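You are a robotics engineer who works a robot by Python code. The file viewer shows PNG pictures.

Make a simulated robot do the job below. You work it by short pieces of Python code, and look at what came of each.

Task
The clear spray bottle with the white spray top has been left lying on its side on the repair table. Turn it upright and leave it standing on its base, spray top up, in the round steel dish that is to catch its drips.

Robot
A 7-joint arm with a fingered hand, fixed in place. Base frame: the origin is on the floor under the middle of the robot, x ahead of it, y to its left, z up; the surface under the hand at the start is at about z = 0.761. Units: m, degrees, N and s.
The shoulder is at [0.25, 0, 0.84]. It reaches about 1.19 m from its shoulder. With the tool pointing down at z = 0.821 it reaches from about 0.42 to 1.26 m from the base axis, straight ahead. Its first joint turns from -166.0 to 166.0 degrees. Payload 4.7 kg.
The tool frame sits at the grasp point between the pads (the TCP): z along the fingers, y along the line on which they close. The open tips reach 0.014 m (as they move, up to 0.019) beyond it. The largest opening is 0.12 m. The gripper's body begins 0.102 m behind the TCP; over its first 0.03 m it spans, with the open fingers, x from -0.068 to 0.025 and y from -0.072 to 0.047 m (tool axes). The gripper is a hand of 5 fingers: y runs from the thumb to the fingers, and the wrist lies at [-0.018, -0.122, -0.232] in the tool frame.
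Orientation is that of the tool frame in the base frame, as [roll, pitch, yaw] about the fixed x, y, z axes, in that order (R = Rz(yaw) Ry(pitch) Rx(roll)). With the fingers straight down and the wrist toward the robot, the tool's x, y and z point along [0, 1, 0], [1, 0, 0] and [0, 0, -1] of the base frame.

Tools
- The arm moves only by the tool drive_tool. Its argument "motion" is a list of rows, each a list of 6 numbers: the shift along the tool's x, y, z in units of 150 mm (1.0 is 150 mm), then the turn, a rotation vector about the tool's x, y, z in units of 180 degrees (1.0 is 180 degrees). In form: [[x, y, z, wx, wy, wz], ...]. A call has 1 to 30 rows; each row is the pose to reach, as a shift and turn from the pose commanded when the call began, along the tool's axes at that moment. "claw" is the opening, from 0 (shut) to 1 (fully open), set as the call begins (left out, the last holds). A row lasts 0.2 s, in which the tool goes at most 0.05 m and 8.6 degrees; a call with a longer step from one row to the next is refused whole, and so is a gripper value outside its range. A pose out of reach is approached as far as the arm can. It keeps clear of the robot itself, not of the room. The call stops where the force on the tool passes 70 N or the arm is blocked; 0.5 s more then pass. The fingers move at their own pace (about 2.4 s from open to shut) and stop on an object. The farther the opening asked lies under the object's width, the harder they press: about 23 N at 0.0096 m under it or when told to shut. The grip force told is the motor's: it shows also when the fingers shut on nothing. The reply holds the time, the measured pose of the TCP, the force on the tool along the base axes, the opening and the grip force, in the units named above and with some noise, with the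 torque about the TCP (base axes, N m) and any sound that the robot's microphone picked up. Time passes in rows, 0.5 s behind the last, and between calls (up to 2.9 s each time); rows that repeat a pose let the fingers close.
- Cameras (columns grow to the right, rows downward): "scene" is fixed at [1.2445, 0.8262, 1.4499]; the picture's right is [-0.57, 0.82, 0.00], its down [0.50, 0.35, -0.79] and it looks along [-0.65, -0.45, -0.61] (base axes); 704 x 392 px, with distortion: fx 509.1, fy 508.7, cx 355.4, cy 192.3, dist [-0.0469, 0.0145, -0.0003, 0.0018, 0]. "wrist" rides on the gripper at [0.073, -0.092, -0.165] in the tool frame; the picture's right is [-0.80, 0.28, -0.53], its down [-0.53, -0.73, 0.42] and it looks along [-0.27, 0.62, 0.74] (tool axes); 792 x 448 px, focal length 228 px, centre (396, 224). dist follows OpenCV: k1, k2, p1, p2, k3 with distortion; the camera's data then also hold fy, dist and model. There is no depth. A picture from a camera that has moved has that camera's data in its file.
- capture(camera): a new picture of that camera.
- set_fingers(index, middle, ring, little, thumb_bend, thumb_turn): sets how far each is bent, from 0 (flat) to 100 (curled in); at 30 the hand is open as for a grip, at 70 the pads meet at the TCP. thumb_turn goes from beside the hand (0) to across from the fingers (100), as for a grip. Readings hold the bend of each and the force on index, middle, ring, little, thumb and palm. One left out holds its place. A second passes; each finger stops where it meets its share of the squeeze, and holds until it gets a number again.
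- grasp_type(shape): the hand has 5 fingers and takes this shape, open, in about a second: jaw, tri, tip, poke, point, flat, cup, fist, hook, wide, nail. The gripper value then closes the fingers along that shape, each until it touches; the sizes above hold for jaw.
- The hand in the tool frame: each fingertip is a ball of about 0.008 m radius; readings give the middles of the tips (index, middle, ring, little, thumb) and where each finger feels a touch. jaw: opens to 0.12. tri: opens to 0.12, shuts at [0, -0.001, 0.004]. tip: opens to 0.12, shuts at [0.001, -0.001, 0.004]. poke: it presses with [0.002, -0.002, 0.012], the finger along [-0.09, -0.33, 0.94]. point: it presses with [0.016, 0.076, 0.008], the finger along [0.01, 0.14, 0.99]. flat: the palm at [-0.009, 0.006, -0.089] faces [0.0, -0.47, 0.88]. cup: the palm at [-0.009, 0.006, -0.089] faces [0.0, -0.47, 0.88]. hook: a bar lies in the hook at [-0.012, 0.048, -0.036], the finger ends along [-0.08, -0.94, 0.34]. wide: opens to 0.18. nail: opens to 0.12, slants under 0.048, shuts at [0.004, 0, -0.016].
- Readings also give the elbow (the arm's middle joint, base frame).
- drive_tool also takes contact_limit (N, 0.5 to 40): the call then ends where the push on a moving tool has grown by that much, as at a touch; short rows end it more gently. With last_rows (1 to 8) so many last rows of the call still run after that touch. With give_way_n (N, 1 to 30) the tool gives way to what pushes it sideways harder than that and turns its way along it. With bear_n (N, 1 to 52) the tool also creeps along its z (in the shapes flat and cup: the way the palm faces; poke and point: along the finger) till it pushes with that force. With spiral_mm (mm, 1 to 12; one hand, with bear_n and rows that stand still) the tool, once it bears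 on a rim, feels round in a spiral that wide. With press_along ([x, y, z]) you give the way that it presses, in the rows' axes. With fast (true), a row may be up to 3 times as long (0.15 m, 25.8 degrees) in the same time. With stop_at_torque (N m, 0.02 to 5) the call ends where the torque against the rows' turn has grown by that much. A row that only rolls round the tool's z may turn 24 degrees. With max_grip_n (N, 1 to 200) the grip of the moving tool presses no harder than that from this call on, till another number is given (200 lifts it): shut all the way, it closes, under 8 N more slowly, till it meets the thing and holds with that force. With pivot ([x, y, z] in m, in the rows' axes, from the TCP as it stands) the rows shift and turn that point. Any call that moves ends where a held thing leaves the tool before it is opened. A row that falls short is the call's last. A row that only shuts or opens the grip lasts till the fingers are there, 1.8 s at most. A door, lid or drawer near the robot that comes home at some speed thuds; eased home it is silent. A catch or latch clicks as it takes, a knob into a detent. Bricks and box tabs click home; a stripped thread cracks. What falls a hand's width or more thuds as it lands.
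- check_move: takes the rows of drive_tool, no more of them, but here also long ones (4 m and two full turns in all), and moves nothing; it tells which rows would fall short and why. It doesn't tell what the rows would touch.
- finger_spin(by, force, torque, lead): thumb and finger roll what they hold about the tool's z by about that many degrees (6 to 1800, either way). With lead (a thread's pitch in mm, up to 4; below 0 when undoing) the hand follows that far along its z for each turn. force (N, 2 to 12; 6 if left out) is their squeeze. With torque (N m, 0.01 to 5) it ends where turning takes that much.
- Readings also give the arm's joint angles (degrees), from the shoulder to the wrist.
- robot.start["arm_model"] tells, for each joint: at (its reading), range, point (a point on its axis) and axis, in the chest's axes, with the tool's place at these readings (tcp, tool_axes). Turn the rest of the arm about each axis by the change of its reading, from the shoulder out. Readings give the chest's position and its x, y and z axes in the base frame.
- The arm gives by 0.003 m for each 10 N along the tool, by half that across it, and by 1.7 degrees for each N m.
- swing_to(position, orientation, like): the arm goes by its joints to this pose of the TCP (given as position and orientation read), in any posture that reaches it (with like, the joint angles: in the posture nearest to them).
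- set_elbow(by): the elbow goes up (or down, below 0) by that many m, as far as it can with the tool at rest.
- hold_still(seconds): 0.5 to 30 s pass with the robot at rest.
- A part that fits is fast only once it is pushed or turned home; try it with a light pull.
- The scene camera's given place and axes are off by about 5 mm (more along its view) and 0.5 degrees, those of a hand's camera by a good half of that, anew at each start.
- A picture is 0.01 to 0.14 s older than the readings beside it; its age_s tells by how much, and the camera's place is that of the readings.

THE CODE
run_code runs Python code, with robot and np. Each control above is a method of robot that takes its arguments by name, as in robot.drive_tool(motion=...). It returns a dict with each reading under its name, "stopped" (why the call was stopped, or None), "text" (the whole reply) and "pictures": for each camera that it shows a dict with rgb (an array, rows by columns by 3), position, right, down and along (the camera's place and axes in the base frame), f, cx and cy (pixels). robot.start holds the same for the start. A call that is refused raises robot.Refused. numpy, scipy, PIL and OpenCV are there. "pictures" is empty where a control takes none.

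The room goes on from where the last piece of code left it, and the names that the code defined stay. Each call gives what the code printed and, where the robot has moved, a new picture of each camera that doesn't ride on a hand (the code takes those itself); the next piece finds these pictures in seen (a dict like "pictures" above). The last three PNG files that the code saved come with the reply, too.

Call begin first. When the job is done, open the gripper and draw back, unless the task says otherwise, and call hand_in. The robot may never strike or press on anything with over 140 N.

Request:
begin()

```text
The code runs in /workdir/runs/start0.
time_s: 0.0
position: [0.4608, 0.3997, 1.0322]
orientation: [-180.0, 0.0, 90.0]
contact_force: [-0.5, 0.1, 0.7]
wrist_torque: [0.03, -0.02, -0.05]
opening: 0.1195
grip_force: 0.0
shape: jaw
bend: [30.0, 30.0, 30.0, 30.0, 30.0, 97.0]
finger forces: [0.0, 0.0, 0.0, 0.0, 0.1, 0.0]
fingertips: [[0.0072, 0.0678, 0.0048], [-0.0128, 0.0684, 0.0049], [-0.0328, 0.069, 0.0001], [-0.0514, 0.0674, -0.0223], [0.0003, -0.0691, 0.0029]]
joint angles: [-76.9, -16.2, 13.0, 106.1, -38.1, 71.8, 87.5]
elbow: [0.2408, -0.0378, 1.3213]
chest position: [0.2495, 0.0009, 0.8398]
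chest axes: [[1.0, 0.0004, -0.0001], [-0.0004, 1.0, -0.0001], [0.0001, 0.0001, 1.0]]
at 0 s; pictures: scene
```

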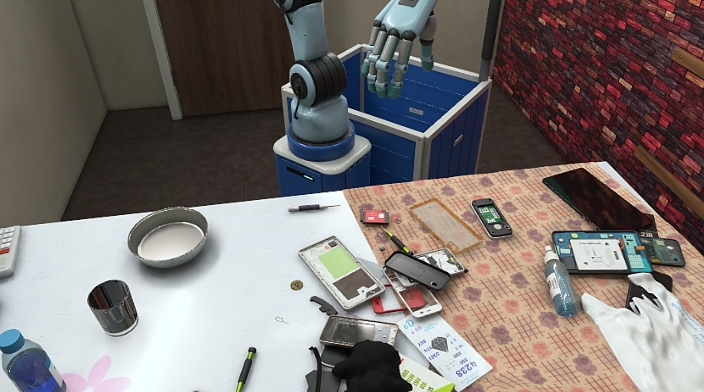

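```python
import numpy as np, cv2
from PIL import Image
print(robot.start.keys())
for k,v in robot.start.items():
    if k!='pictures': print(k, v)
for k,v in robot.start['pictures'].items():
    print(k,{a:b for a,b in v.items() if a!='rgb'})
s=robot.start['pictures']['scene']['rgb']
Image.fromarray(s).resize((1408,784),Image.LANCZOS).save('scene2.png')
Image.fromarray(s[220:340,500:640]).resize((980,840),Image.LANCZOS).save('bottle.png')
w=robot.capture(camera='wrist')
print(w.keys())
print({a:b for a,b in w['pictures']['wrist'].items() if a!='rgb'})
Image.fromarray(w['pictures']['wrist']['rgb']).save('wrist.png')
```

```text
dict_keys(['stopped', 'text', 'time_s', 'position', 'orientation', 'contact_force', 'wrist_torque', 'opening', 'grip_force', 'shape', 'bend', 'finger forces', 'fingertips', 'joint angles', 'elbow', 'chest position', 'chest axes', 'pictures', 'arm_model'])
stopped None
text time_s: 0.0
position: [0.4608, 0.3997, 1.0322]
orientation: [-180.0, 0.0, 90.0]
contact_force: [-0.5, 0.1, 0.7]
wrist_torque: [0.03, -0.02, -0.05]
opening: 0.1195
grip_force: 0.0
shape: jaw
bend: [30.0, 30.0, 30.0, 30.0, 30.0, 97.0]
finger forces: [0.0, 0.0, 0.0, 0.0, 0.1, 0.0]
fingertips: [[0.0072, 0.0678, 0.0048], [-0.0128, 0.0684, 0.0049], [-0.0328, 0.069, 0.0001], [-0.0514, 0.0674, -0.0223], [0.0003, -0.0691, 0.0029]]
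joint angles: [-76.9, -16.2, 13.0, 106.1, -38.1, 71.8, 87.5]
elbow: [0.2408, -0.0378, 1.3213]
chest position: [0.2495, 0.0009, 0.8398]
chest axes: [[1.0, 0.0004, -0.0001], [-0.0004, 1.0, -0.0001], [0.0001, 0.0001, 1.0]]
time_s 0.0
position [0.4608, 0.3997, 1.0322]
orientation [-180.0, 0.0, 90.0]
contact_force [-0.5, 0.1, 0.7]
wrist_torque [0.03, -0.02, -0.05]
opening 0.1195
grip_force 0.0
shape jaw
bend [30.0, 30.0, 30.0, 30.0, 30.0, 97.0]
finger forces [0.0, 0.0, 0.0, 0.0, 0.1, 0.0]
fingertips [[0.0072, 0.0678, 0.0048], [-0.0128, 0.0684, 0.0049], [-0.0328, 0.069, 0.0001], [-0.0514, 0.0674, -0.0223], [0.0003, -0.0691, 0.0029]]
joint angles [-76.9, -16.2, 13.0, 106.1, -38.1, 71.8, 87.5]
elbow [0.2408, -0.0378, 1.3213]
chest position [0.2495, 0.0009, 0.8398]
chest axes [[1.0, 0.0004, -0.0001], [-0.0004, 1.0, -0.0001], [0.0001, 0.0001, 1.0]]
arm_model {'at': [-76.9, -16.15, 12.95, 106.12, -38.09, 71.83, 87.46], 'range': [[-164.0, 164.0], [-84.0, 118.0], [-26.0, 95.0], [2.0, 147.0], [-164.0, 164.0], [-115.0, 115.0], [-172.0, 172.0]], 'point': [[-0.0001, 0.0, -0.1599], [-0.0001, -0.0001, 0.0001], [-0.0155, -0.0661, 0.2343], [-0.0089, -0.0381, 0.4801], [0.0238, 0.1025, 0.4906], [0.0888, 0.3817, 0.4249], [0.1309, 0.3817, 0.369]], 'axis': [[0.0001, 0.0001, -1.0], [-0.974, 0.2267, -0.0001], [-0.974, 0.2267, -0.0001], [-0.974, 0.2267, -0.0001], [0.221, 0.9493, -0.2235], [-0.7978, 0.0442, -0.6013], [0.6019, 0.0004, -0.7986]], 'slides': [False, False, False, False, False, False, False], 'tcp': [0.2112, 0.3996, 0.1926], 'tool_axes': [[-0.0004, 1.0, 0.0001], [1.0, 0.0004, 0.0001], [0.0001, 0.0001, -1.0]]}
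scene {'position': array([1.2445, 0.8262, 1.4499]), 'right': array([-0.5728,  0.8197,  0.    ]), 'down': array([ 0.4982,  0.3482, -0.7941]), 'along': array([-0.6509, -0.4549, -0.6078]), 'f': 509.1, 'cx': 355.4, 'cy': 192.3, 'fy': 508.7, 'dist': array([-0.0469,  0.0145, -0.0003,  0.0018,  0.    ]), 'model': 'radial', 'age_s': 0.031}
wrist {'position': array([0.3691, 0.4734, 1.197 ]), 'right': array([ 0.2804, -0.8028,  0.5264]), 'down': array([-0.7313, -0.5338, -0.4245]), 'along': array([ 0.6218, -0.266 , -0.7367]), 'f': 227.7, 'cx': 396.0, 'cy': 224.0, 'age_s': 0.02}
dict_keys(['stopped', 'text', 'taken', 'pictures'])
{'position': array([0.3691, 0.4734, 1.197 ]), 'right': array([ 0.2804, -0.8028,  0.5264]), 'down': array([-0.7313, -0.5338, -0.4245]), 'along': array([ 0.6218, -0.266 , -0.7367]), 'f': 227.7, 'cx': 396.0, 'cy': 224.0, 'age_s': 0.02}
at 0 s; pictures: scene2.png, bottle.png, wrist.png
```

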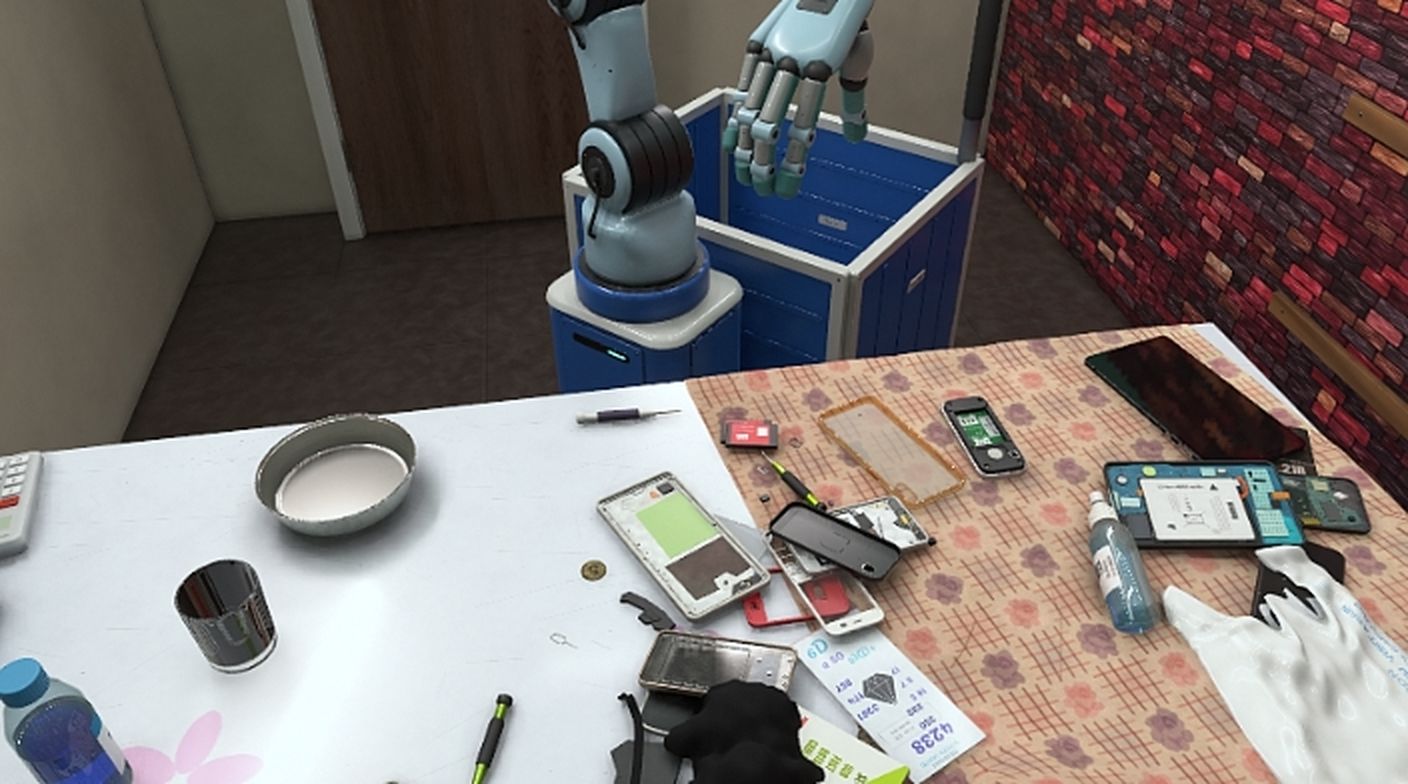

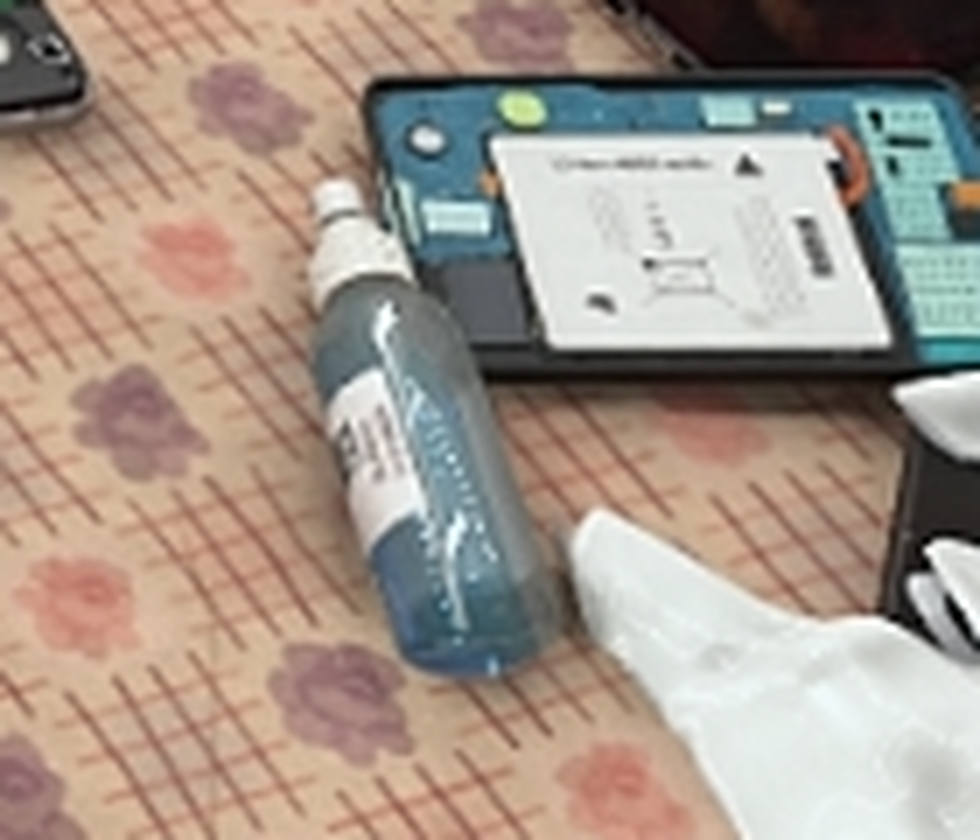

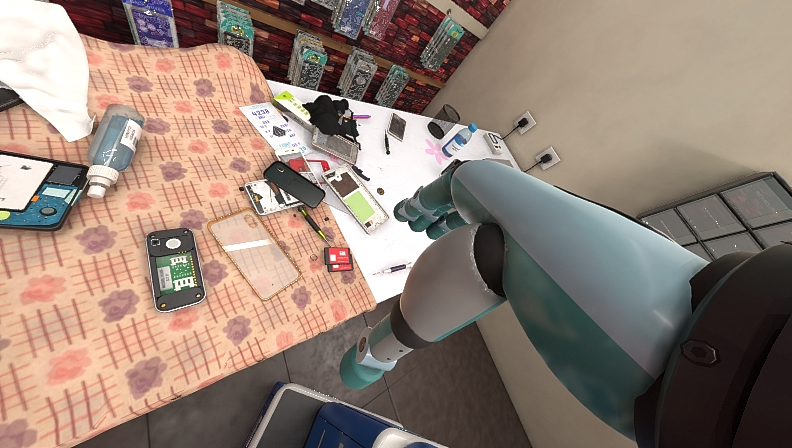

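```python
from scipy.spatial.transform import Rotation as Rot
def ray(cam,u,v):
    if 'dist' in cam:
        K=np.array([[cam['f'],0,cam['cx']],[0,cam['fy'],cam['cy']],[0,0,1]])
        p=cv2.undistortPoints(np.array([[[u,v]]],float),K,np.array(cam['dist']))[0,0]
    else: p=[(u-cam['cx'])/cam['f'],(v-cam['cy'])/cam['f']]
    d=p[0]*np.array(cam['right'])+p[1]*np.array(cam['down'])+np.array(cam['along'])
    return np.array(cam['position']),d/np.linalg.norm(d)
def onz(cam,u,v,z):
    o,d=ray(cam,u,v); return o+d*(z-o[2])/d[2]
def proj(cam,P):
    P=np.atleast_2d(P)-np.array(cam['position'])
    X=np.stack([P@cam['right'],P@cam['down'],P@cam['along']],1)
    if 'dist' in cam:
        K=np.array([[cam['f'],0,cam['cx']],[0,cam['fy'],cam['cy']],[0,0,1]])
        return cv2.projectPoints(X,np.zeros(3),np.zeros(3),K,np.array(cam['dist']))[0][:,0]
    return np.stack([cam['cx']+cam['f']*X[:,0]/X[:,2],cam['cy']+cam['f']*X[:,1]/X[:,2]],1)
def tri(obs):
    A=np.zeros((3,3));b=np.zeros(3);rs=[]
    for c,u,v in obs:
        o,d=ray(c,u,v);M=np.eye(3)-np.outer(d,d);A+=M;b+=M@o;rs.append((o,M))
    P=np.linalg.solve(A,b)
    return P,[round(float(np.linalg.norm(M@(P-o))),4) for o,M in rs]
def crop(cam,x0,y0,x1,y1,k,name,grid=10):
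    im=cv2.resize(cam['rgb'][y0:y1,x0:x1],None,fx=k,fy=k,interpolation=cv2.INTER_CUBIC)
    if grid:
        for x in range((x0//grid+1)*grid,x1,grid):
            X=int((x-x0+.5)*k); cv2.line(im,(X,0),(X,8),(255,255,0),1); 
            if x%(2*grid)==0: cv2.putText(im,str(x),(X-12,20),0,0.4,(255,255,0),1)
        for y in range((y0//grid+1)*grid,y1,grid):
            Y=int((y-y0+.5)*k); cv2.line(im,(0,Y),(8,Y),(255,255,0),1); 
            if y%(2*grid)==0: cv2.putText(im,str(y),(10,Y+4),0,0.4,(255,255,0),1)
    Image.fromarray(im).save(name)
S0=robot.start['pictures']['scene'];W0=w['pictures']['wrist']
print('tip',tri([(S0,500+335/7,220+190/7),(W0,96,193)]))
print('base',tri([(S0,500+480/7,220+630/7),(W0,126,113)]))
print('coin',tri([(S0,296.5,285),(W0,380.5,191)]))
print('red',tri([(S0,375,216),(W0,338,259)]))
for p in [(127,240),(208,228),(177,207),(160,262)]: print(onz(S0,*p,0.79))
print('cup',onz(S0,120,322,0.76))
crop(W0,40,70,200,230,6,'a.png')
crop(S0,100,190,240,290,7,'b.png')
```

```text
tip (array([0.47294123, 0.72680054, 0.79319485]), [0.0009, 0.0009])
base (array([0.59719703, 0.80471802, 0.79019054]), [0.002, 0.002])
coin (array([0.79814613, 0.38965208, 0.76861452]), [0.0032, 0.0032])
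red (array([0.56691546, 0.4056046 , 0.77751927]), [0.0036, 0.0036])
[0.91265478 0.0591651  0.79      ]
[0.79822444 0.16114666 0.79      ]
[0.79044485 0.05830658 0.79      ]
[0.91349004 0.16001957 0.79      ]
cup [1.02981629 0.19020374 0.76      ]
at 0 s; pictures: a.png, b.png
```

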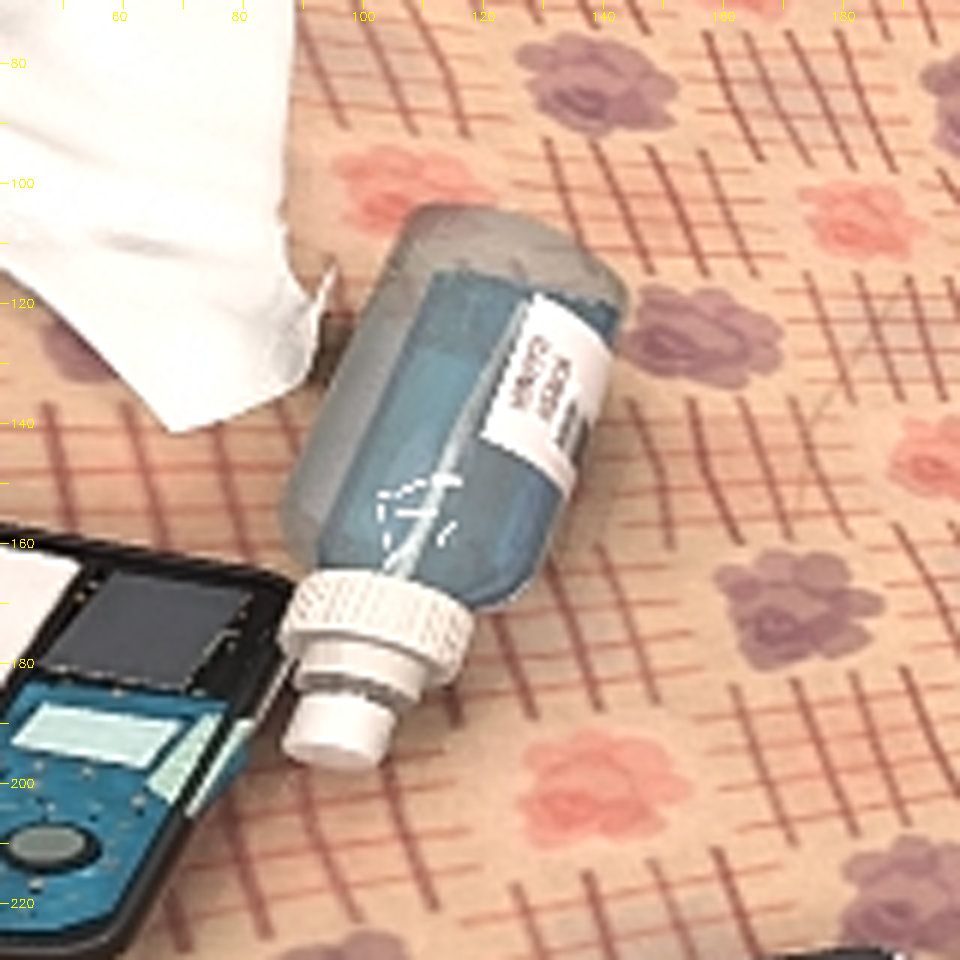

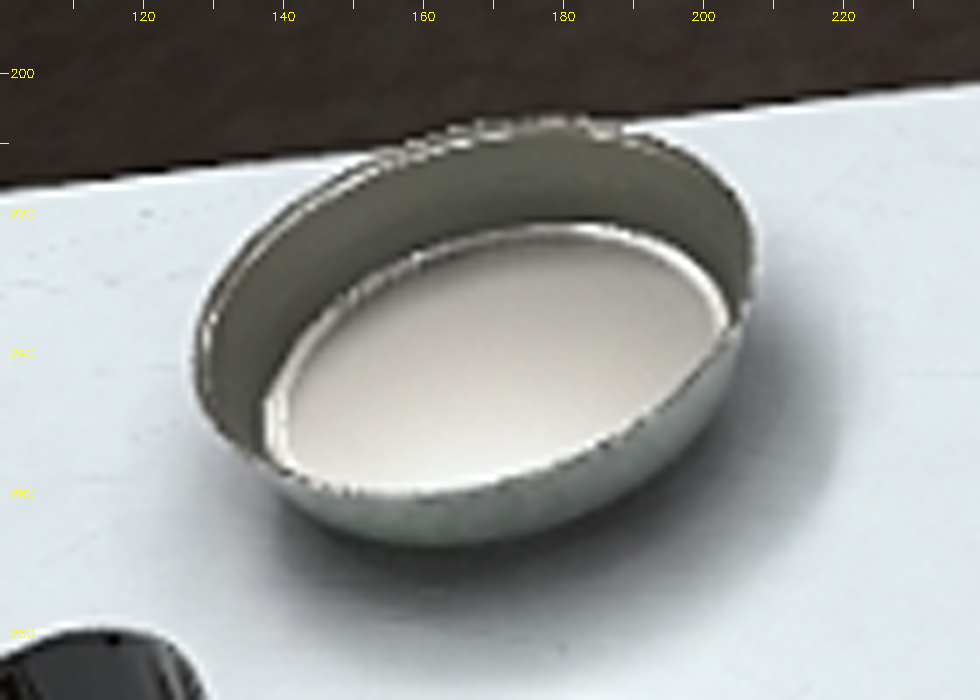

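```python
def ortho(cam,x0,x1,y0,y1,z,res,name,step=0.05):
    xs=np.arange(x1,x0,-res); ys=np.arange(y1,y0,-res)
    X,Y=np.meshgrid(xs,ys,indexing='ij')
    P=np.stack([X.ravel(),Y.ravel(),np.full(X.size,z)],1)
    Q=P-np.array(cam['position']); dep=Q@cam['along']
    xn=Q@cam['right']/dep; yn=Q@cam['down']/dep
    if 'dist' in cam:
        k1,k2,p1,p2,k3=cam['dist']; r2=xn*xn+yn*yn; f=1+k1*r2+k2*r2*r2
        xn,yn=xn*f+2*p1*xn*yn+p2*(r2+2*xn*xn), yn*f+p1*(r2+2*yn*yn)+2*p2*xn*yn
    u=cam['cx']+cam['f']*xn; v=cam['cy']+cam.get('fy',cam['f'])*yn
    u[dep<=0]=-1
    im=cv2.remap(cam['rgb'],u.reshape(X.shape).astype(np.float32),v.reshape(X.shape).astype(np.float32),cv2.INTER_CUBIC)
    for x in np.arange(np.ceil(x0/step)*step,x1,step):
        r=int(round((x1-x)/res)); cv2.line(im,(0,r),(12,r),(255,255,0),1); cv2.putText(im,'%.2f'%x,(14,r+4),0,0.4,(255,255,0),1)
        for y in np.arange(np.ceil(y0/step)*step,y1,step):
            c=int(round((y1-y)/res)); cv2.drawMarker(im,(c,r),(0,255,0),cv2.MARKER_CROSS,5,1)
    for y in np.arange(np.ceil(y0/step)*step,y1,step):
        c=int(round((y1-y)/res)); cv2.line(im,(c,0),(c,12),(255,255,0),1); cv2.putText(im,'%.2f'%y,(c-14,24),0,0.4,(255,255,0),1)
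    if name: Image.fromarray(im).save(name)
    return im
ortho(S0,0.1,1.3,-0.2,1.2,0.762,0.0013,'a.png',0.1)
ortho(W0,0.1,1.3,-0.2,1.2,0.762,0.0013,'b.png',0.1)
state=robot.start
def RofS(s): return Rot.from_euler('xyz',s['orientation'],degrees=True).as_matrix()
def rows_to(p0,R0,p1,R1,n=None,ds=0.03,da=6):
    dp=R0.T@(np.array(p1)-p0); rv=Rot.from_matrix(R0.T@R1).as_rotvec(degrees=True)
    if n is None: n=max(1,int(np.ceil(max(np.linalg.norm(dp)/ds,np.linalg.norm(rv)/da))))
    return [list(np.r_[dp*k/n/0.15,rv*k/n/180]) for k in range(1,n+1)]
def Rpick(a,t):
    t=np.radians(t); Z=np.array([0,0,1.]); a=np.array(a,float); a/=np.linalg.norm(a)
    z=-np.cos(t)*Z-np.sin(t)*a; x=np.cos(t)*a-np.sin(t)*Z
    return np.stack([x,np.cross(z,x),z],1)
def Rplace(head,t):
    t=np.radians(t); Z=np.array([0,0,1.]); h=np.array([np.cos(np.radians(head)),np.sin(np.radians(head)),0])
    z=np.cos(t)*h-np.sin(t)*Z; x=np.cos(t)*Z+np.sin(t)*h
    return np.stack([x,np.cross(z,x),z],1)
a=np.array([-0.847,-0.53,0])
p0=np.array(state['position']);R0=RofS(state)
for t in (0,20,35):
    r=robot.check_move(motion=rows_to(p0,R0,[0.53,0.765,0.90],Rpick(a,t),n=10)+rows_to(p0,R0,[0.53,0.765,0.785],Rpick(a,t),n=1))
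    print(t,r['text'])
for h in (-30,0,30,60):
    r=robot.check_move(motion=rows_to(p0,R0,[0.855,0.11,0.85],Rplace(h,35),n=10))
    print(h,r['text'])
```

```text
0 every row is in reach
fingertips at the last pose, as now bent (base frame): [[0.488, 0.819, 0.781], [0.505, 0.83, 0.78], [0.522, 0.841, 0.785], [0.538, 0.849, 0.807], [0.567, 0.707, 0.782]]
20 every row is in reach
fingertips at the last pose, as now bent (base frame): [[0.49, 0.82, 0.779], [0.506, 0.83, 0.785], [0.52, 0.84, 0.797], [0.529, 0.843, 0.823], [0.568, 0.707, 0.782]]
35 every row is in reach
fingertips at the last pose, as now bent (base frame): [[0.491, 0.821, 0.778], [0.506, 0.83, 0.789], [0.517, 0.838, 0.804], [0.52, 0.837, 0.833], [0.568, 0.707, 0.783]]
-30 would fall short: row 9, 10 (row 9: joint 3, 7 at its end (1 is at the shoulder); short by 0.008 m and 3.0 degrees; another posture of the arm reaches the last pose)
fingertips at the last pose, as now bent (base frame): [[0.828, 0.048, 0.854], [0.819, 0.053, 0.837], [0.805, 0.06, 0.823], [0.781, 0.076, 0.821], [0.892, 0.169, 0.849]]
0 would fall short: row 10 (row 10: joint 3, 7 at its end (1 is at the shoulder); short by 0.01 m and 2.0 degrees; another posture of the arm reaches the last pose)
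fingertips at the last pose, as now bent (base frame): [[0.863, 0.042, 0.854], [0.852, 0.042, 0.837], [0.837, 0.041, 0.823], [0.808, 0.043, 0.821], [0.858, 0.179, 0.849]]
30 every row is in reach
fingertips at the last pose, as now bent (base frame): [[0.896, 0.055, 0.854], [0.887, 0.05, 0.837], [0.874, 0.041, 0.823], [0.848, 0.028, 0.821], [0.823, 0.171, 0.849]]
60 every row is in reach
fingertips at the last pose, as now bent (base frame): [[0.918, 0.082, 0.854], [0.913, 0.073, 0.837], [0.906, 0.059, 0.823], [0.89, 0.036, 0.821], [0.797, 0.147, 0.849]]
at 0 s; pictures: scene, a.png, b.png
```

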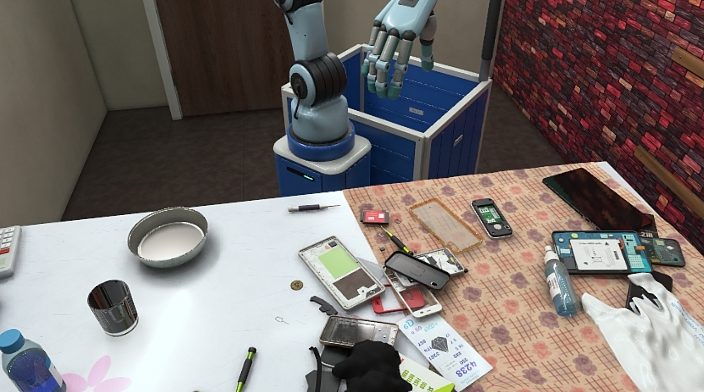

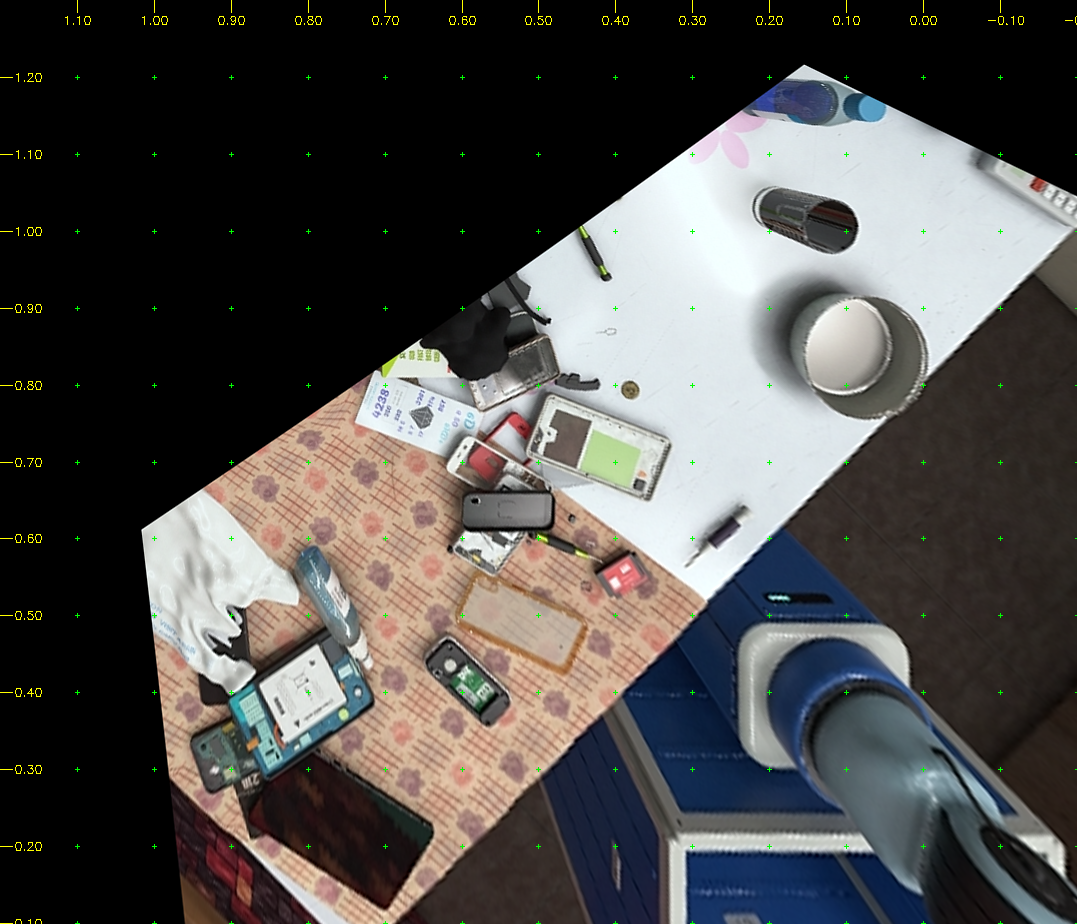

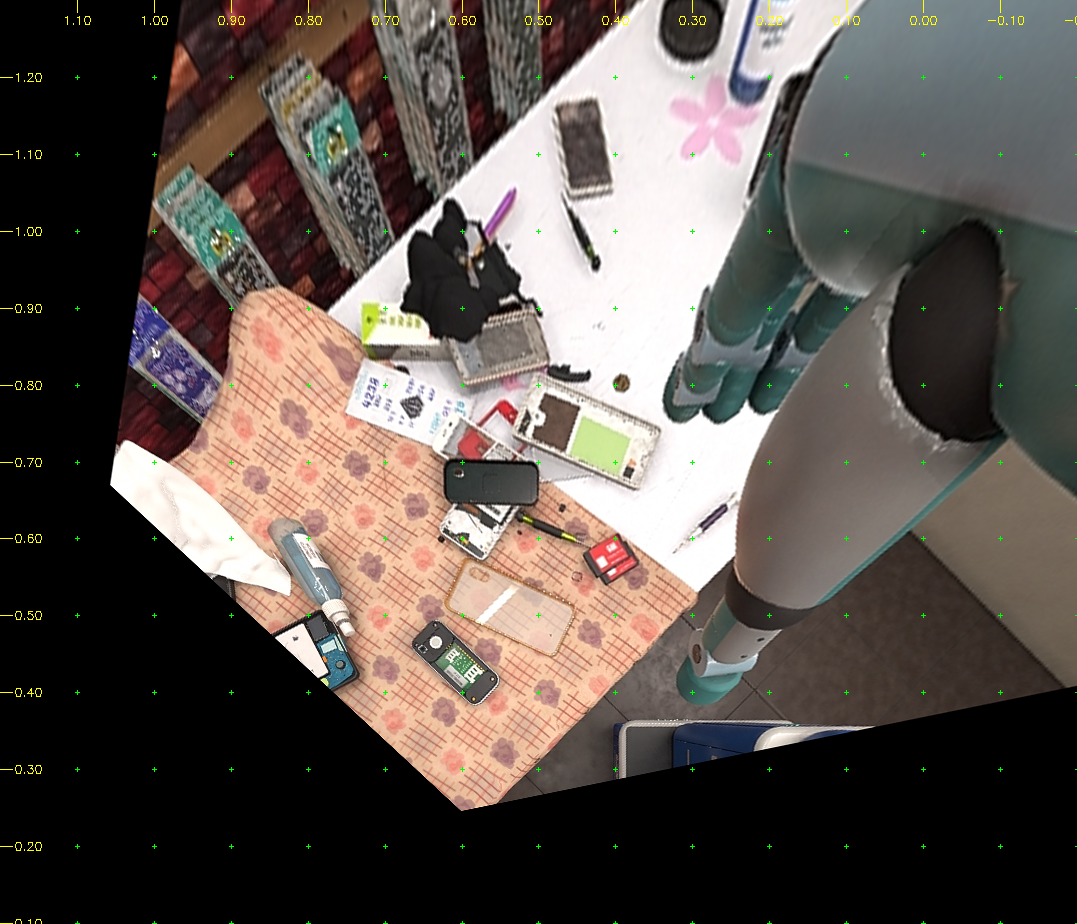

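```python
am=robot.start['arm_model']; CH=np.array(robot.start['chest position']); CA=np.array(robot.start['chest axes']).T
def fk(q,pts=False):
    R=np.eye(3);t=np.zeros(3);J=[]
    for i in range(7):
        ax=np.array(am['axis'][i]);ax/=np.linalg.norm(ax);pt=np.array(am['point'][i])
        J.append(CH+R@pt+t)
        Ri=Rot.from_rotvec(ax*np.radians(q[i]-am['at'][i])).as_matrix()
        t=t+R@(pt-Ri@pt);R=R@Ri
    p=CH+R@np.array(am['tcp'])+t; Rt=R@np.array(am['tool_axes']).T
    return (p,Rt,np.array(J)) if pts else (p,Rt)
def show(s):
    print({k:s.get(k) for k in ['stopped','position','orientation','contact_force','wrist_torque','opening','grip_force','finger forces','joint angles','elbow']})
def move(p,R=None,ds=0.03,da=6,hold=1,**kw):
    global state
    p0=np.array(state['position']);R0=RofS(state)
    if R is None: R=R0
    rows=rows_to(p0,R0,p,R,ds=ds,da=da); rows+= [rows[-1]]*hold
    assert len(rows)<=30,len(rows)
    state=robot.drive_tool(motion=[[float(v) for v in r] for r in rows],**kw); show(state); return state
def cap(c='wrist',name=None):
    p=robot.capture(camera=c)['pictures'][c]
    if name: Image.fromarray(p['rgb']).save(name)
    return p
def Ryaw(y): return Rot.from_euler('xyz',[180,0,y],degrees=True).as_matrix()
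move([0.47,0.62,0.98],Ryaw(120)); W1=cap(name='a.png')
move([0.52,0.70,0.93],Ryaw(165)); W2=cap(name='b.png')
print(state['text'])
```

```text
{'stopped': None, 'position': [0.4698, 0.6199, 0.9787], 'orientation': [-180.0, 0.1, 120.0], 'contact_force': [-0.4, 0.0, 0.3], 'wrist_torque': [-0.01, -0.01, -0.02], 'opening': 0.1199, 'grip_force': 0.0, 'finger forces': [0.1, 0.0, 0.0, 0.1, 0.0, 0.0], 'joint angles': [-77.2, 3.6, 14.3, 89.7, -34.7, 50.8, 64.3], 'elbow': [0.275, 0.1278, 1.3036]}
{'stopped': None, 'position': [0.5209, 0.6994, 0.9324], 'orientation': [179.7, 0.1, 165.0], 'contact_force': [0.6, 0.3, 0.0], 'wrist_torque': [0.01, -0.03, 0.01], 'opening': 0.1199, 'grip_force': 0.1, 'finger forces': [0.0, 0.1, 0.0, 0.0, 0.0, 0.0], 'joint angles': [-66.1, 14.4, 12.7, 83.0, 9.9, 33.2, -15.4], 'elbow': [0.3337, 0.1935, 1.2732]}
time_s: 4.6
position: [0.5209, 0.6994, 0.9324]
orientation: [179.7, 0.1, 165.0]
contact_force: [0.6, 0.3, 0.0]
wrist_torque: [0.01, -0.03, 0.01]
opening: 0.1199
grip_force: 0.1
shape: jaw
bend: [30.0, 30.0, 30.0, 30.0, 30.0, 97.0]
finger forces: [0.0, 0.1, 0.0, 0.0, 0.0, 0.0]
fingertips: [[0.0072, 0.0678, 0.0048], [-0.0128, 0.0684, 0.0049], [-0.0328, 0.069, 0.0001], [-0.0514, 0.0674, -0.0223], [0.0003, -0.0691, 0.0029]]
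joint angles: [-66.1, 14.4, 12.7, 83.0, 9.9, 33.2, -15.4]
elbow: [0.3337, 0.1935, 1.2732]
joints allow a turn about the tool's z of: [130.0, -120.0]
chest position: [0.2495, 0.0009, 0.8398]
chest axes: [[1.0, 0.0, -0.0001], [0.0, 1.0, -0.0002], [0.0001, 0.0002, 1.0]]
at 5 s; pictures: scene, a.png, b.png
```

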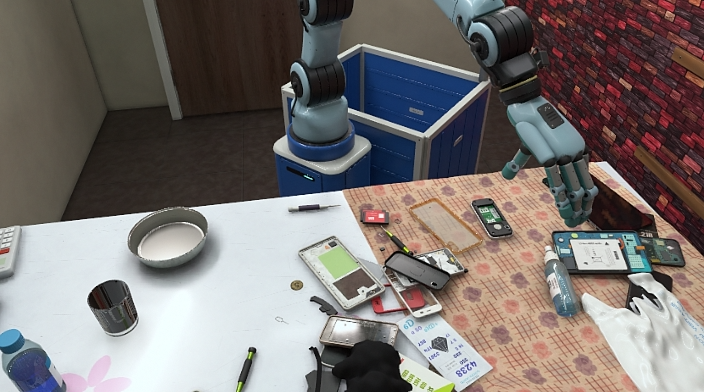

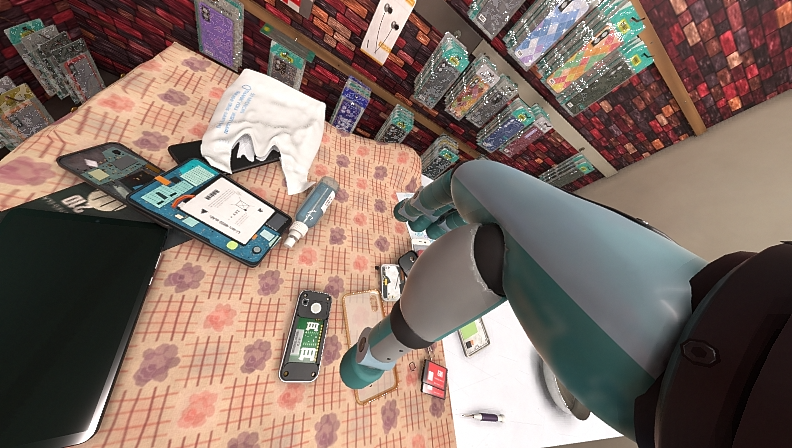

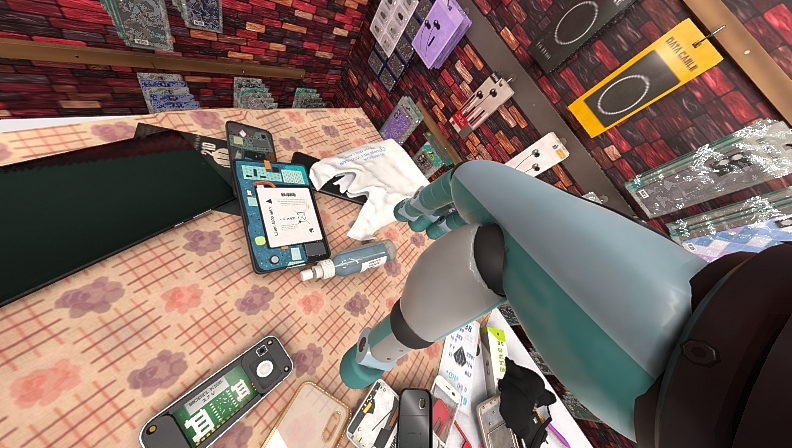

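```python
move([0.53,0.765,0.89],Rpick(a,0)); W3=cap()
move([0.53,0.765,0.87],Rpick(a,25)); W4=cap()
Image.fromarray(np.vstack([W3['rgb'],W4['rgb']])).save('a.png')
def cropat(cam,P,hw,k,name):
    u,v=proj(cam,P)[0]; u=int(u);v=int(v); crop(cam,max(0,u-hw),max(0,v-hw),u+hw,v+hw,k,name)
B=np.array([0.535,0.766,0.785])
cropat(W3,B,80,6,'b.png');cropat(W4,B,80,6,'c.png')
```

```text
{'stopped': None, 'position': [0.529, 0.7665, 0.889], 'orientation': [-179.9, -0.5, -148.0], 'contact_force': [0.3, -0.4, 0.5], 'wrist_torque': [-0.04, 0.01, 0.02], 'opening': 0.1199, 'grip_force': 0.0, 'finger forces': [0.0, 0.0, 0.0, 0.1, 0.0, 0.0], 'joint angles': [-61.8, 33.6, 10.4, 60.6, 36.9, 61.0, -74.4], 'elbow': [0.4101, 0.2944, 1.1898]}
{'stopped': None, 'position': [0.5314, 0.7647, 0.8705], 'orientation': [-179.8, 25.3, -148.1], 'contact_force': [0.0, -0.9, 0.4], 'wrist_torque': [-0.01, -0.01, 0.0], 'opening': 0.1199, 'grip_force': 0.1, 'finger forces': [0.1, 0.0, 0.0, 0.1, 0.0, 0.1], 'joint angles': [-66.0, 19.0, 20.1, 76.0, 37.8, 29.9, -91.8], 'elbow': [0.3565, 0.2426, 1.2304]}
at 8 s; pictures: scene, a.png, b.png, c.png
```

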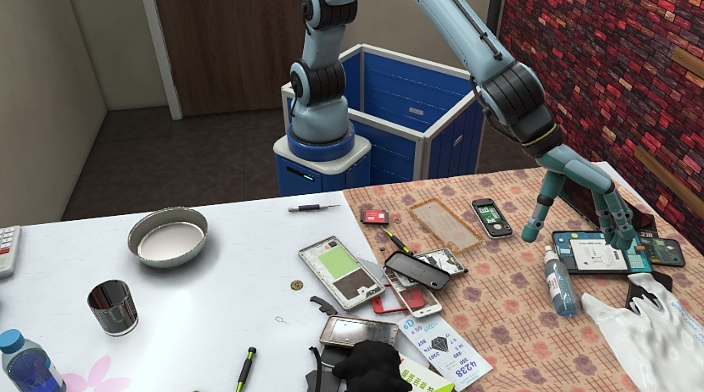

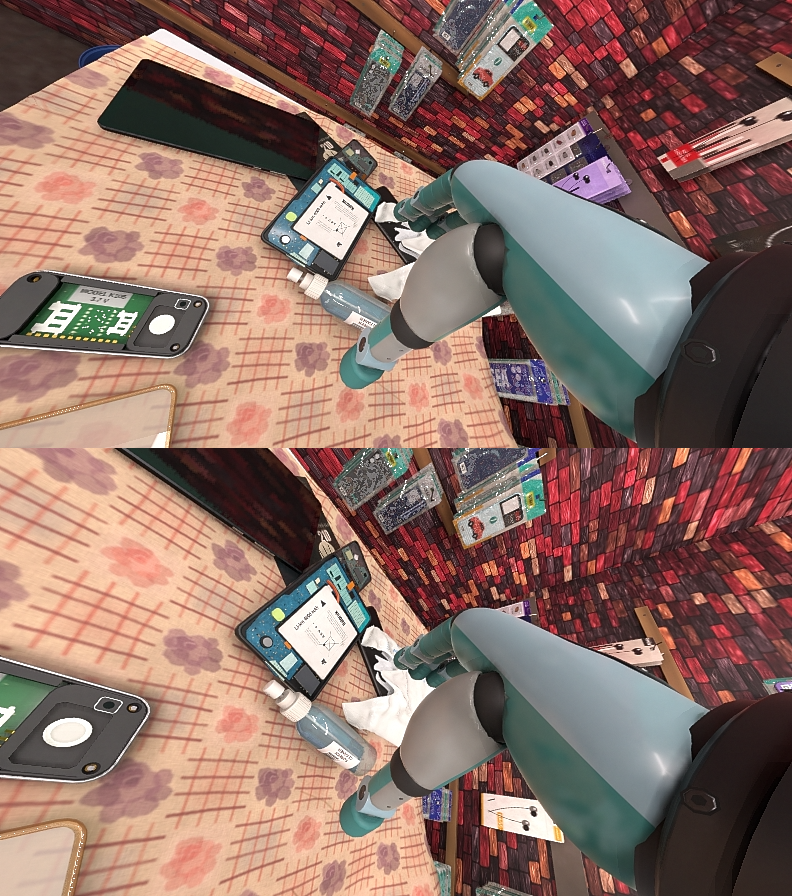

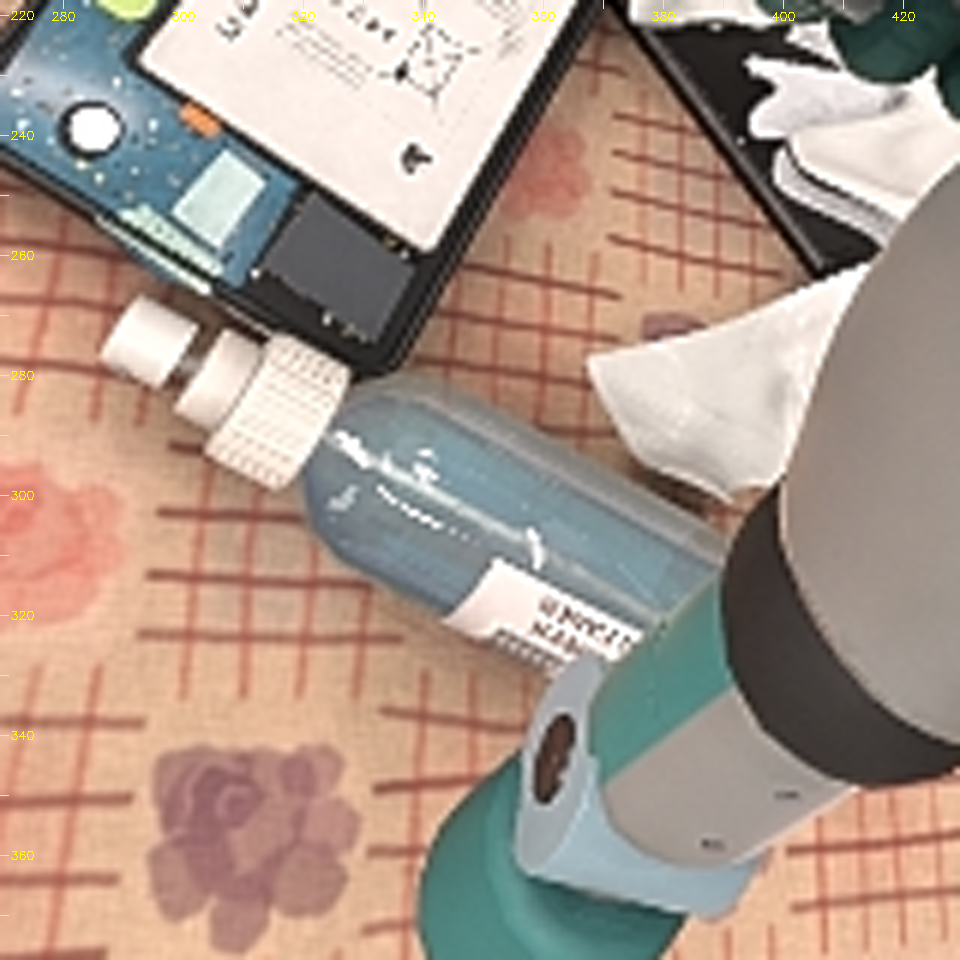

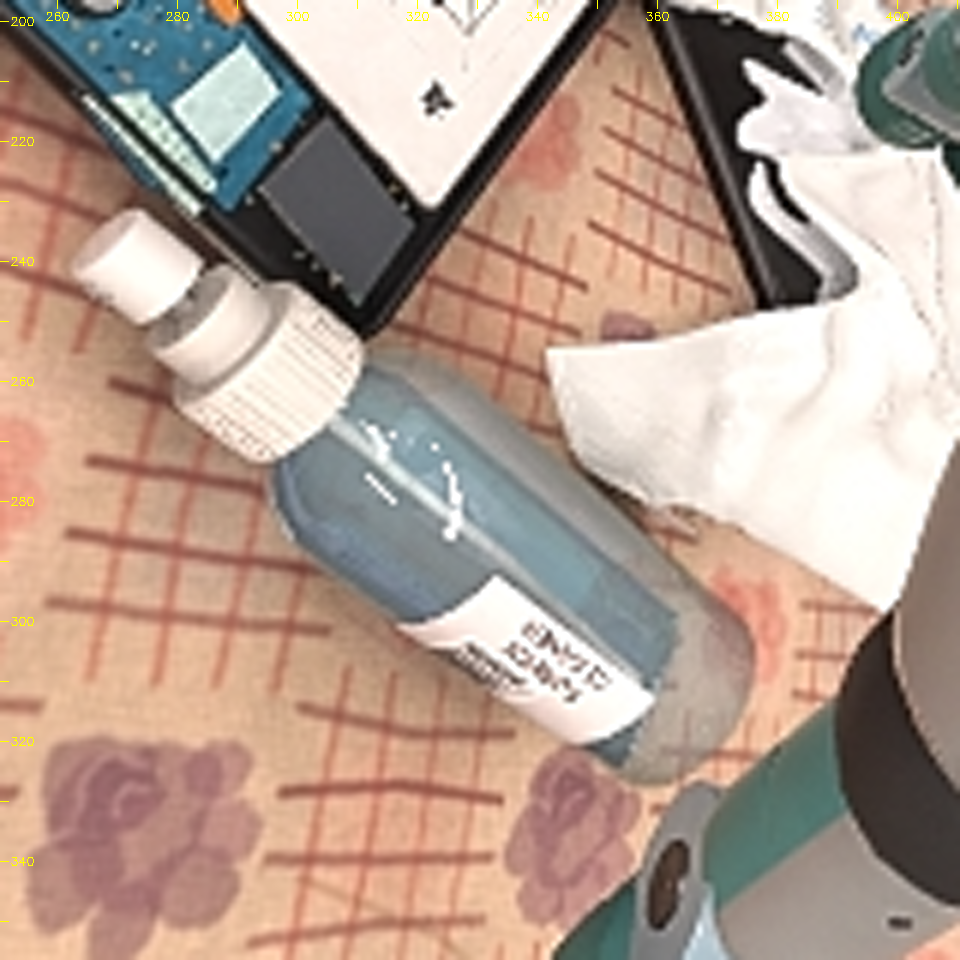

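```python
from scipy.optimize import least_squares
Ws=[W0,W1,W2,W3,W4]
x0,x1,y0,y1,res=0.25,0.8,0.45,1.0,0.0007
sift=cv2.SIFT_create(contrastThreshold=0.02)
handpoly=np.array([[335,395],[335,350],[385,300],[400,240],[385,200],[450,160],[490,150],[792,240],[792,448],[600,448],[480,340],[380,400]])
def feats(c):
    im=ortho(c,x0,x1,y0,y1,0.762,res,None,step=10)
    k,d=sift.detectAndCompute(cv2.cvtColor(im,cv2.COLOR_RGB2GRAY),None)
    P=np.array([[x1-p.pt[1]*res,y1-p.pt[0]*res,0.762] for p in k]); uv=proj(c,P)
    ok=np.array([(5<u<c['rgb'].shape[1]-5 and 5<v<c['rgb'].shape[0]-5 and ('dist' in c or cv2.pointPolygonTest(handpoly,(float(u),float(v)),False)<0)) for u,v in uv])
    return P[ok],uv[ok],d[ok]
F=[feats(c) for c in Ws+[S0]]
M=[]
for i in range(6):
    for j in range(i+1,6):
        D=np.linalg.norm(F[i][0][:,None]-F[j][0][None],axis=2)
        dd=np.linalg.norm(F[i][2][:,None]-F[j][2][None],axis=2); dd[D>0.03]=1e4
        n=0
        for k in range(len(dd)):
            o=np.argsort(dd[k])[:2]
            if dd[k,o[0]]<220 and dd[k,o[0]]<0.7*dd[k,o[1]]: M.append((i,j,*F[i][1][k],*F[j][1][o[0]]));n+=1
        print(i,j,n,end='; ')
M=np.array(M)
def corr(c,x):
    Rc=np.stack([c['right'],c['down'],c['along']],1); Rn=Rc@Rot.from_rotvec(x[:3]).as_matrix()
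    d=dict(c); d['position']=np.array(c['position'])+Rc@x[3:6]; d['right'],d['down'],d['along']=Rn.T; return d
def rays(c,uv):
    if 'dist' in c:
        K=np.array([[c['f'],0,c['cx']],[0,c['fy'],c['cy']],[0,0,1]]); p=cv2.undistortPoints(np.ascontiguousarray(uv[:,None,:]).astype(float),K,np.array(c['dist']))[:,0]
    else: p=(uv-[c['cx'],c['cy']])/c['f']
    d=p[:,:1]*c['right']+p[:,1:]*c['down']+c['along']; return d/np.linalg.norm(d,axis=1,keepdims=True)
def triM(x):
    cs=[corr(c,x[:6]) for c in Ws]+[corr(S0,x[6:12])]
    out=[];PP=[]
    for i in range(6):
        for j in range(i+1,6):
            m=M[(M[:,0]==i)&(M[:,1]==j)]
            if not len(m): continue
            d1=rays(cs[i],m[:,2:4]);d2=rays(cs[j],m[:,4:6]);o1=cs[i]['position'];o2=cs[j]['position']
            P1=o1+d1*((x[12]-o1[2])/d1[:,2:]);P2=o2+d2*((x[12]-o2[2])/d2[:,2:])
            out.append((P1-P2)[:,:2]);PP.append(P1)
    return np.vstack(out),np.vstack(PP)
def resid(x):
    e,_=triM(x); return np.r_[e.ravel()/0.001*0.3,x[:3]/0.005,x[3:6]/0.003,x[6:9]/0.009,x[9:12]/0.006]
sol=least_squares(resid,np.r_[np.zeros(12),0.762],loss='soft_l1',f_scale=0.5,x_scale=0.003)
X=sol.x;print(np.degrees(X[:3]),X[3:6],np.degrees(X[6:9]),X[9:12],X[12]); e,PP=triM(X);print(np.median(np.linalg.norm(e,axis=1)),np.median(np.linalg.norm(triM(np.r_[np.zeros(12),0.762])[0],axis=1)))
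```

```text
Python died in this piece (out of memory, or a crash in a library). The names are as they were before it; the robot is as its last call left it.
at 8 s; pictures: none, as the robot has not moved
```

```python
from scipy.optimize import least_squares
from scipy.spatial.distance import cdist
Ws=[W0,W1,W2,W3,W4]
x0,x1,y0,y1,res=0.25,0.8,0.45,1.0,0.0008
handpoly=np.array([[335,395],[335,350],[385,300],[400,240],[385,200],[450,160],[490,150],[792,240],[792,448],[600,448],[480,340],[380,400]],np.int32)
def feats(c):
    sift=cv2.SIFT_create(nfeatures=1500,contrastThreshold=0.02)
    im=ortho(c,x0,x1,y0,y1,0.762,res,None,step=10)
    k,d=sift.detectAndCompute(cv2.cvtColor(im,cv2.COLOR_RGB2GRAY),None)
    P=np.array([[x1-p.pt[1]*res,y1-p.pt[0]*res,0.762] for p in k]); uv=proj(c,P)
    ok=np.array([(5<u<c['rgb'].shape[1]-5 and 5<v<c['rgb'].shape[0]-5 and ('dist' in c or cv2.pointPolygonTest(handpoly,(float(u),float(v)),False)<0)) for u,v in uv])
    return P[ok],uv[ok],d[ok]
F=[feats(c) for c in Ws+[S0]]
M=[]
for i in range(6):
    for j in range(i+1,6):
        D=cdist(F[i][0],F[j][0])
        dd=cdist(F[i][2],F[j][2]); dd[D>0.03]=1e4
        n=0
        for k in range(len(dd)):
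            o=np.argsort(dd[k])[:2]
            if dd[k,o[0]]<220 and dd[k,o[0]]<0.7*dd[k,o[1]]: M.append((i,j,*F[i][1][k],*F[j][1][o[0]]));n+=1
        print(i,j,n,end='; ')
M=np.array(M)
```

```text
0 1 173; 0 2 130; 0 3 109; 0 4 108; 0 5 110; 1 2 321; 1 3 261; 1 4 173; 1 5 53; 2 3 308; 2 4 287; 2 5 44; 3 4 318; 3 5 56; 4 5 45;
at 8 s; pictures: none, as the robot has not moved
```

```python
def corr(c,x):
    Rc=np.stack([c['right'],c['down'],c['along']],1); Rn=Rc@Rot.from_rotvec(x[:3]).as_matrix()
    d=dict(c); d['position']=np.array(c['position'])+Rc@x[3:6]; d['right'],d['down'],d['along']=Rn.T; return d
def rays(c,uv):
    if 'dist' in c:
        K=np.array([[c['f'],0,c['cx']],[0,c['fy'],c['cy']],[0,0,1]]); p=cv2.undistortPoints(np.ascontiguousarray(uv[:,None,:]).astype(float),K,np.array(c['dist']))[:,0]
    else: p=(uv-[c['cx'],c['cy']])/c['f']
    d=p[:,:1]*c['right']+p[:,1:]*c['down']+c['along']; return d/np.linalg.norm(d,axis=1,keepdims=True)
def triM(x):
    cs=[corr(c,x[:6]) for c in Ws]+[corr(S0,x[6:12])]
    out=[];PP=[]
    for i in range(6):
        for j in range(i+1,6):
            m=M[(M[:,0]==i)&(M[:,1]==j)]
            if not len(m): continue
            d1=rays(cs[i],m[:,2:4]);d2=rays(cs[j],m[:,4:6]);o1=cs[i]['position'];o2=cs[j]['position']
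            P1=o1+d1*((x[12]-o1[2])/d1[:,2:]);P2=o2+d2*((x[12]-o2[2])/d2[:,2:])
            out.append((P1-P2)[:,:2]);PP.append(P1)
    return np.vstack(out),np.vstack(PP)
def resid(x):
    e,_=triM(x); return np.r_[e.ravel()/0.001*0.3,x[:3]/0.005,x[3:6]/0.003,x[6:9]/0.009,x[9:12]/0.006]
sol=least_squares(resid,np.r_[np.zeros(12),0.762],loss='soft_l1',f_scale=0.5,x_scale=0.003)
sol=least_squares(resid,sol.x,loss='cauchy',f_scale=0.4,x_scale=0.003)
X=sol.x;print(np.degrees(X[:3]),X[3:6],np.degrees(X[6:9]),X[9:12],X[12]); e,PP=triM(X);print(np.median(np.linalg.norm(e,axis=1)),np.median(np.linalg.norm(triM(np.r_[np.zeros(12),0.762])[0],axis=1)))
```

```text
[-0.45252036 -0.19417364 -0.20832081] [ 0.00359379 -0.00090775  0.0075392 ] [-2.4464833   0.29274863  0.05146663] [-0.00512023 -0.02836145  0.01015905] 0.7614034179190422
0.0026405534628440846 0.007451181234463781
at 8 s; pictures: none, as the robot has not moved
```

```python
def camsX(x):
    return [corr(corr(c,x[:6]),x[13+6*i:19+6*i]) for i,c in enumerate(Ws)]+[corr(S0,x[6:12])]
def triM2(x,verbose=False):
    cs=camsX(x); out=[];PP=[]
    for i in range(6):
        for j in range(i+1,6):
            m=M[(M[:,0]==i)&(M[:,1]==j)]
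            d1=rays(cs[i],m[:,2:4]);d2=rays(cs[j],m[:,4:6]);o1=cs[i]['position'];o2=cs[j]['position']
            P1=o1+d1*((x[12]-o1[2])/d1[:,2:]);P2=o2+d2*((x[12]-o2[2])/d2[:,2:])
            out.append((P1-P2)[:,:2]);PP.append(P1)
            if verbose: print(i,j,len(m),np.round(np.median(out[-1],0)*1000,1),np.round(np.median(np.linalg.norm(out[-1],axis=1))*1000,1))
    return np.vstack(out),np.vstack(PP)
x00=np.r_[np.zeros(12),0.762,np.zeros(30)]
triM2(x00,True)
def resid2(x):
    e,_=triM2(x); n=np.linalg.norm(e,axis=1,keepdims=True)/0.0007
    wgt=np.sqrt(np.log1p(n**2)/np.maximum(n**2,1e-9))
    pv=x[13:].reshape(-1,6)
    return np.r_[(e/0.0007*wgt).ravel()*0.3,x[:3]/0.005,x[3:6]/0.003,x[6:9]/0.009,x[9:12]/0.006,(pv[:,:3]/0.004).ravel(),(pv[:,3:]/0.001).ravel(),(x[12]-0.761)/0.003]
sol=least_squares(resid2,x00,x_scale=0.003,max_nfev=60)
X=sol.x;print(np.degrees(X[:3]),X[3:6],np.degrees(X[6:9]),X[9:12],X[12]);print(np.round(X[13:].reshape(-1,6)*[57,57,57,1000,1000,1000],2)); e,PP=triM2(X,True)
cs=camsX(X)
ims=[ortho(c,0.38,0.68,0.62,0.92,X[12],0.0007,None) for c in cs]
Image.fromarray(np.vstack([np.hstack(ims[:3]),np.hstack(ims[3:])])).save('a.png')
```

```text
0 1 173 [2.5 4.3] 5.3
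0 2 130 [ 4.1 10.1] 11.6
0 3 109 [ 3.  13.3] 15.1
0 4 108 [ 3.3 14.8] 15.6
0 5 110 [10.6 11.2] 16.4
1 2 321 [1.7 4.5] 5.5
1 3 261 [1.  8.5] 9.7
1 4 173 [1.5 8.3] 10.6
1 5 53 [7.3 8.7] 15.0
2 3 308 [-0.7  3.7] 4.6
2 4 287 [-1.8  5.2] 6.0
2 5 44 [9.3 4.6] 19.2
3 4 318 [-1.8  1.5] 3.7
3 5 56 [12.5  1.9] 21.0
4 5 45 [ 5.3 -3. ] 15.3
[-0.31861554  0.06278354 -0.23776534] [ 0.00326695 -0.00051291  0.00468161] [-0.53039301 -0.14741805  0.19069813] [1.31301153e-03 5.67434797e-05 1.63858850e-03] 0.7614106820299952
[[ 0.03  0.08 -0.01  0.01 -0.15  0.12]
 [-0.04  0.11 -0.05  0.39  0.09 -0.05]
 [-0.08  0.   -0.02 -0.21  0.05  0.09]
 [-0.04 -0.09 -0.   -0.56  0.21  0.35]
 [-0.06 -0.07 -0.06  0.74 -0.25  0.01]]
0 1 173 [-0.3  1.7] 2.5
0 2 130 [0.4 2.5] 2.9
0 3 109 [0.8 0.7] 4.4
0 4 108 [ 0. -0.] 1.5
0 5 110 [-0.  0.] 2.3
1 2 321 [ 1.1 -0.4] 2.2
1 3 261 [ 2.7 -0.2] 3.5
1 4 173 [ 3.  -3.4] 4.9
1 5 53 [-0.1  0.8] 4.4
2 3 308 [1.5 0. ] 2.2
2 4 287 [ 0.2 -0.5] 2.6
2 5 44 [5.2 1.7] 10.3
3 4 318 [-0.4 -0.4] 3.3
3 5 56 [2.8 2.1] 12.9
4 5 45 [-0.   0.3] 13.8
at 8 s; pictures: a.png
```

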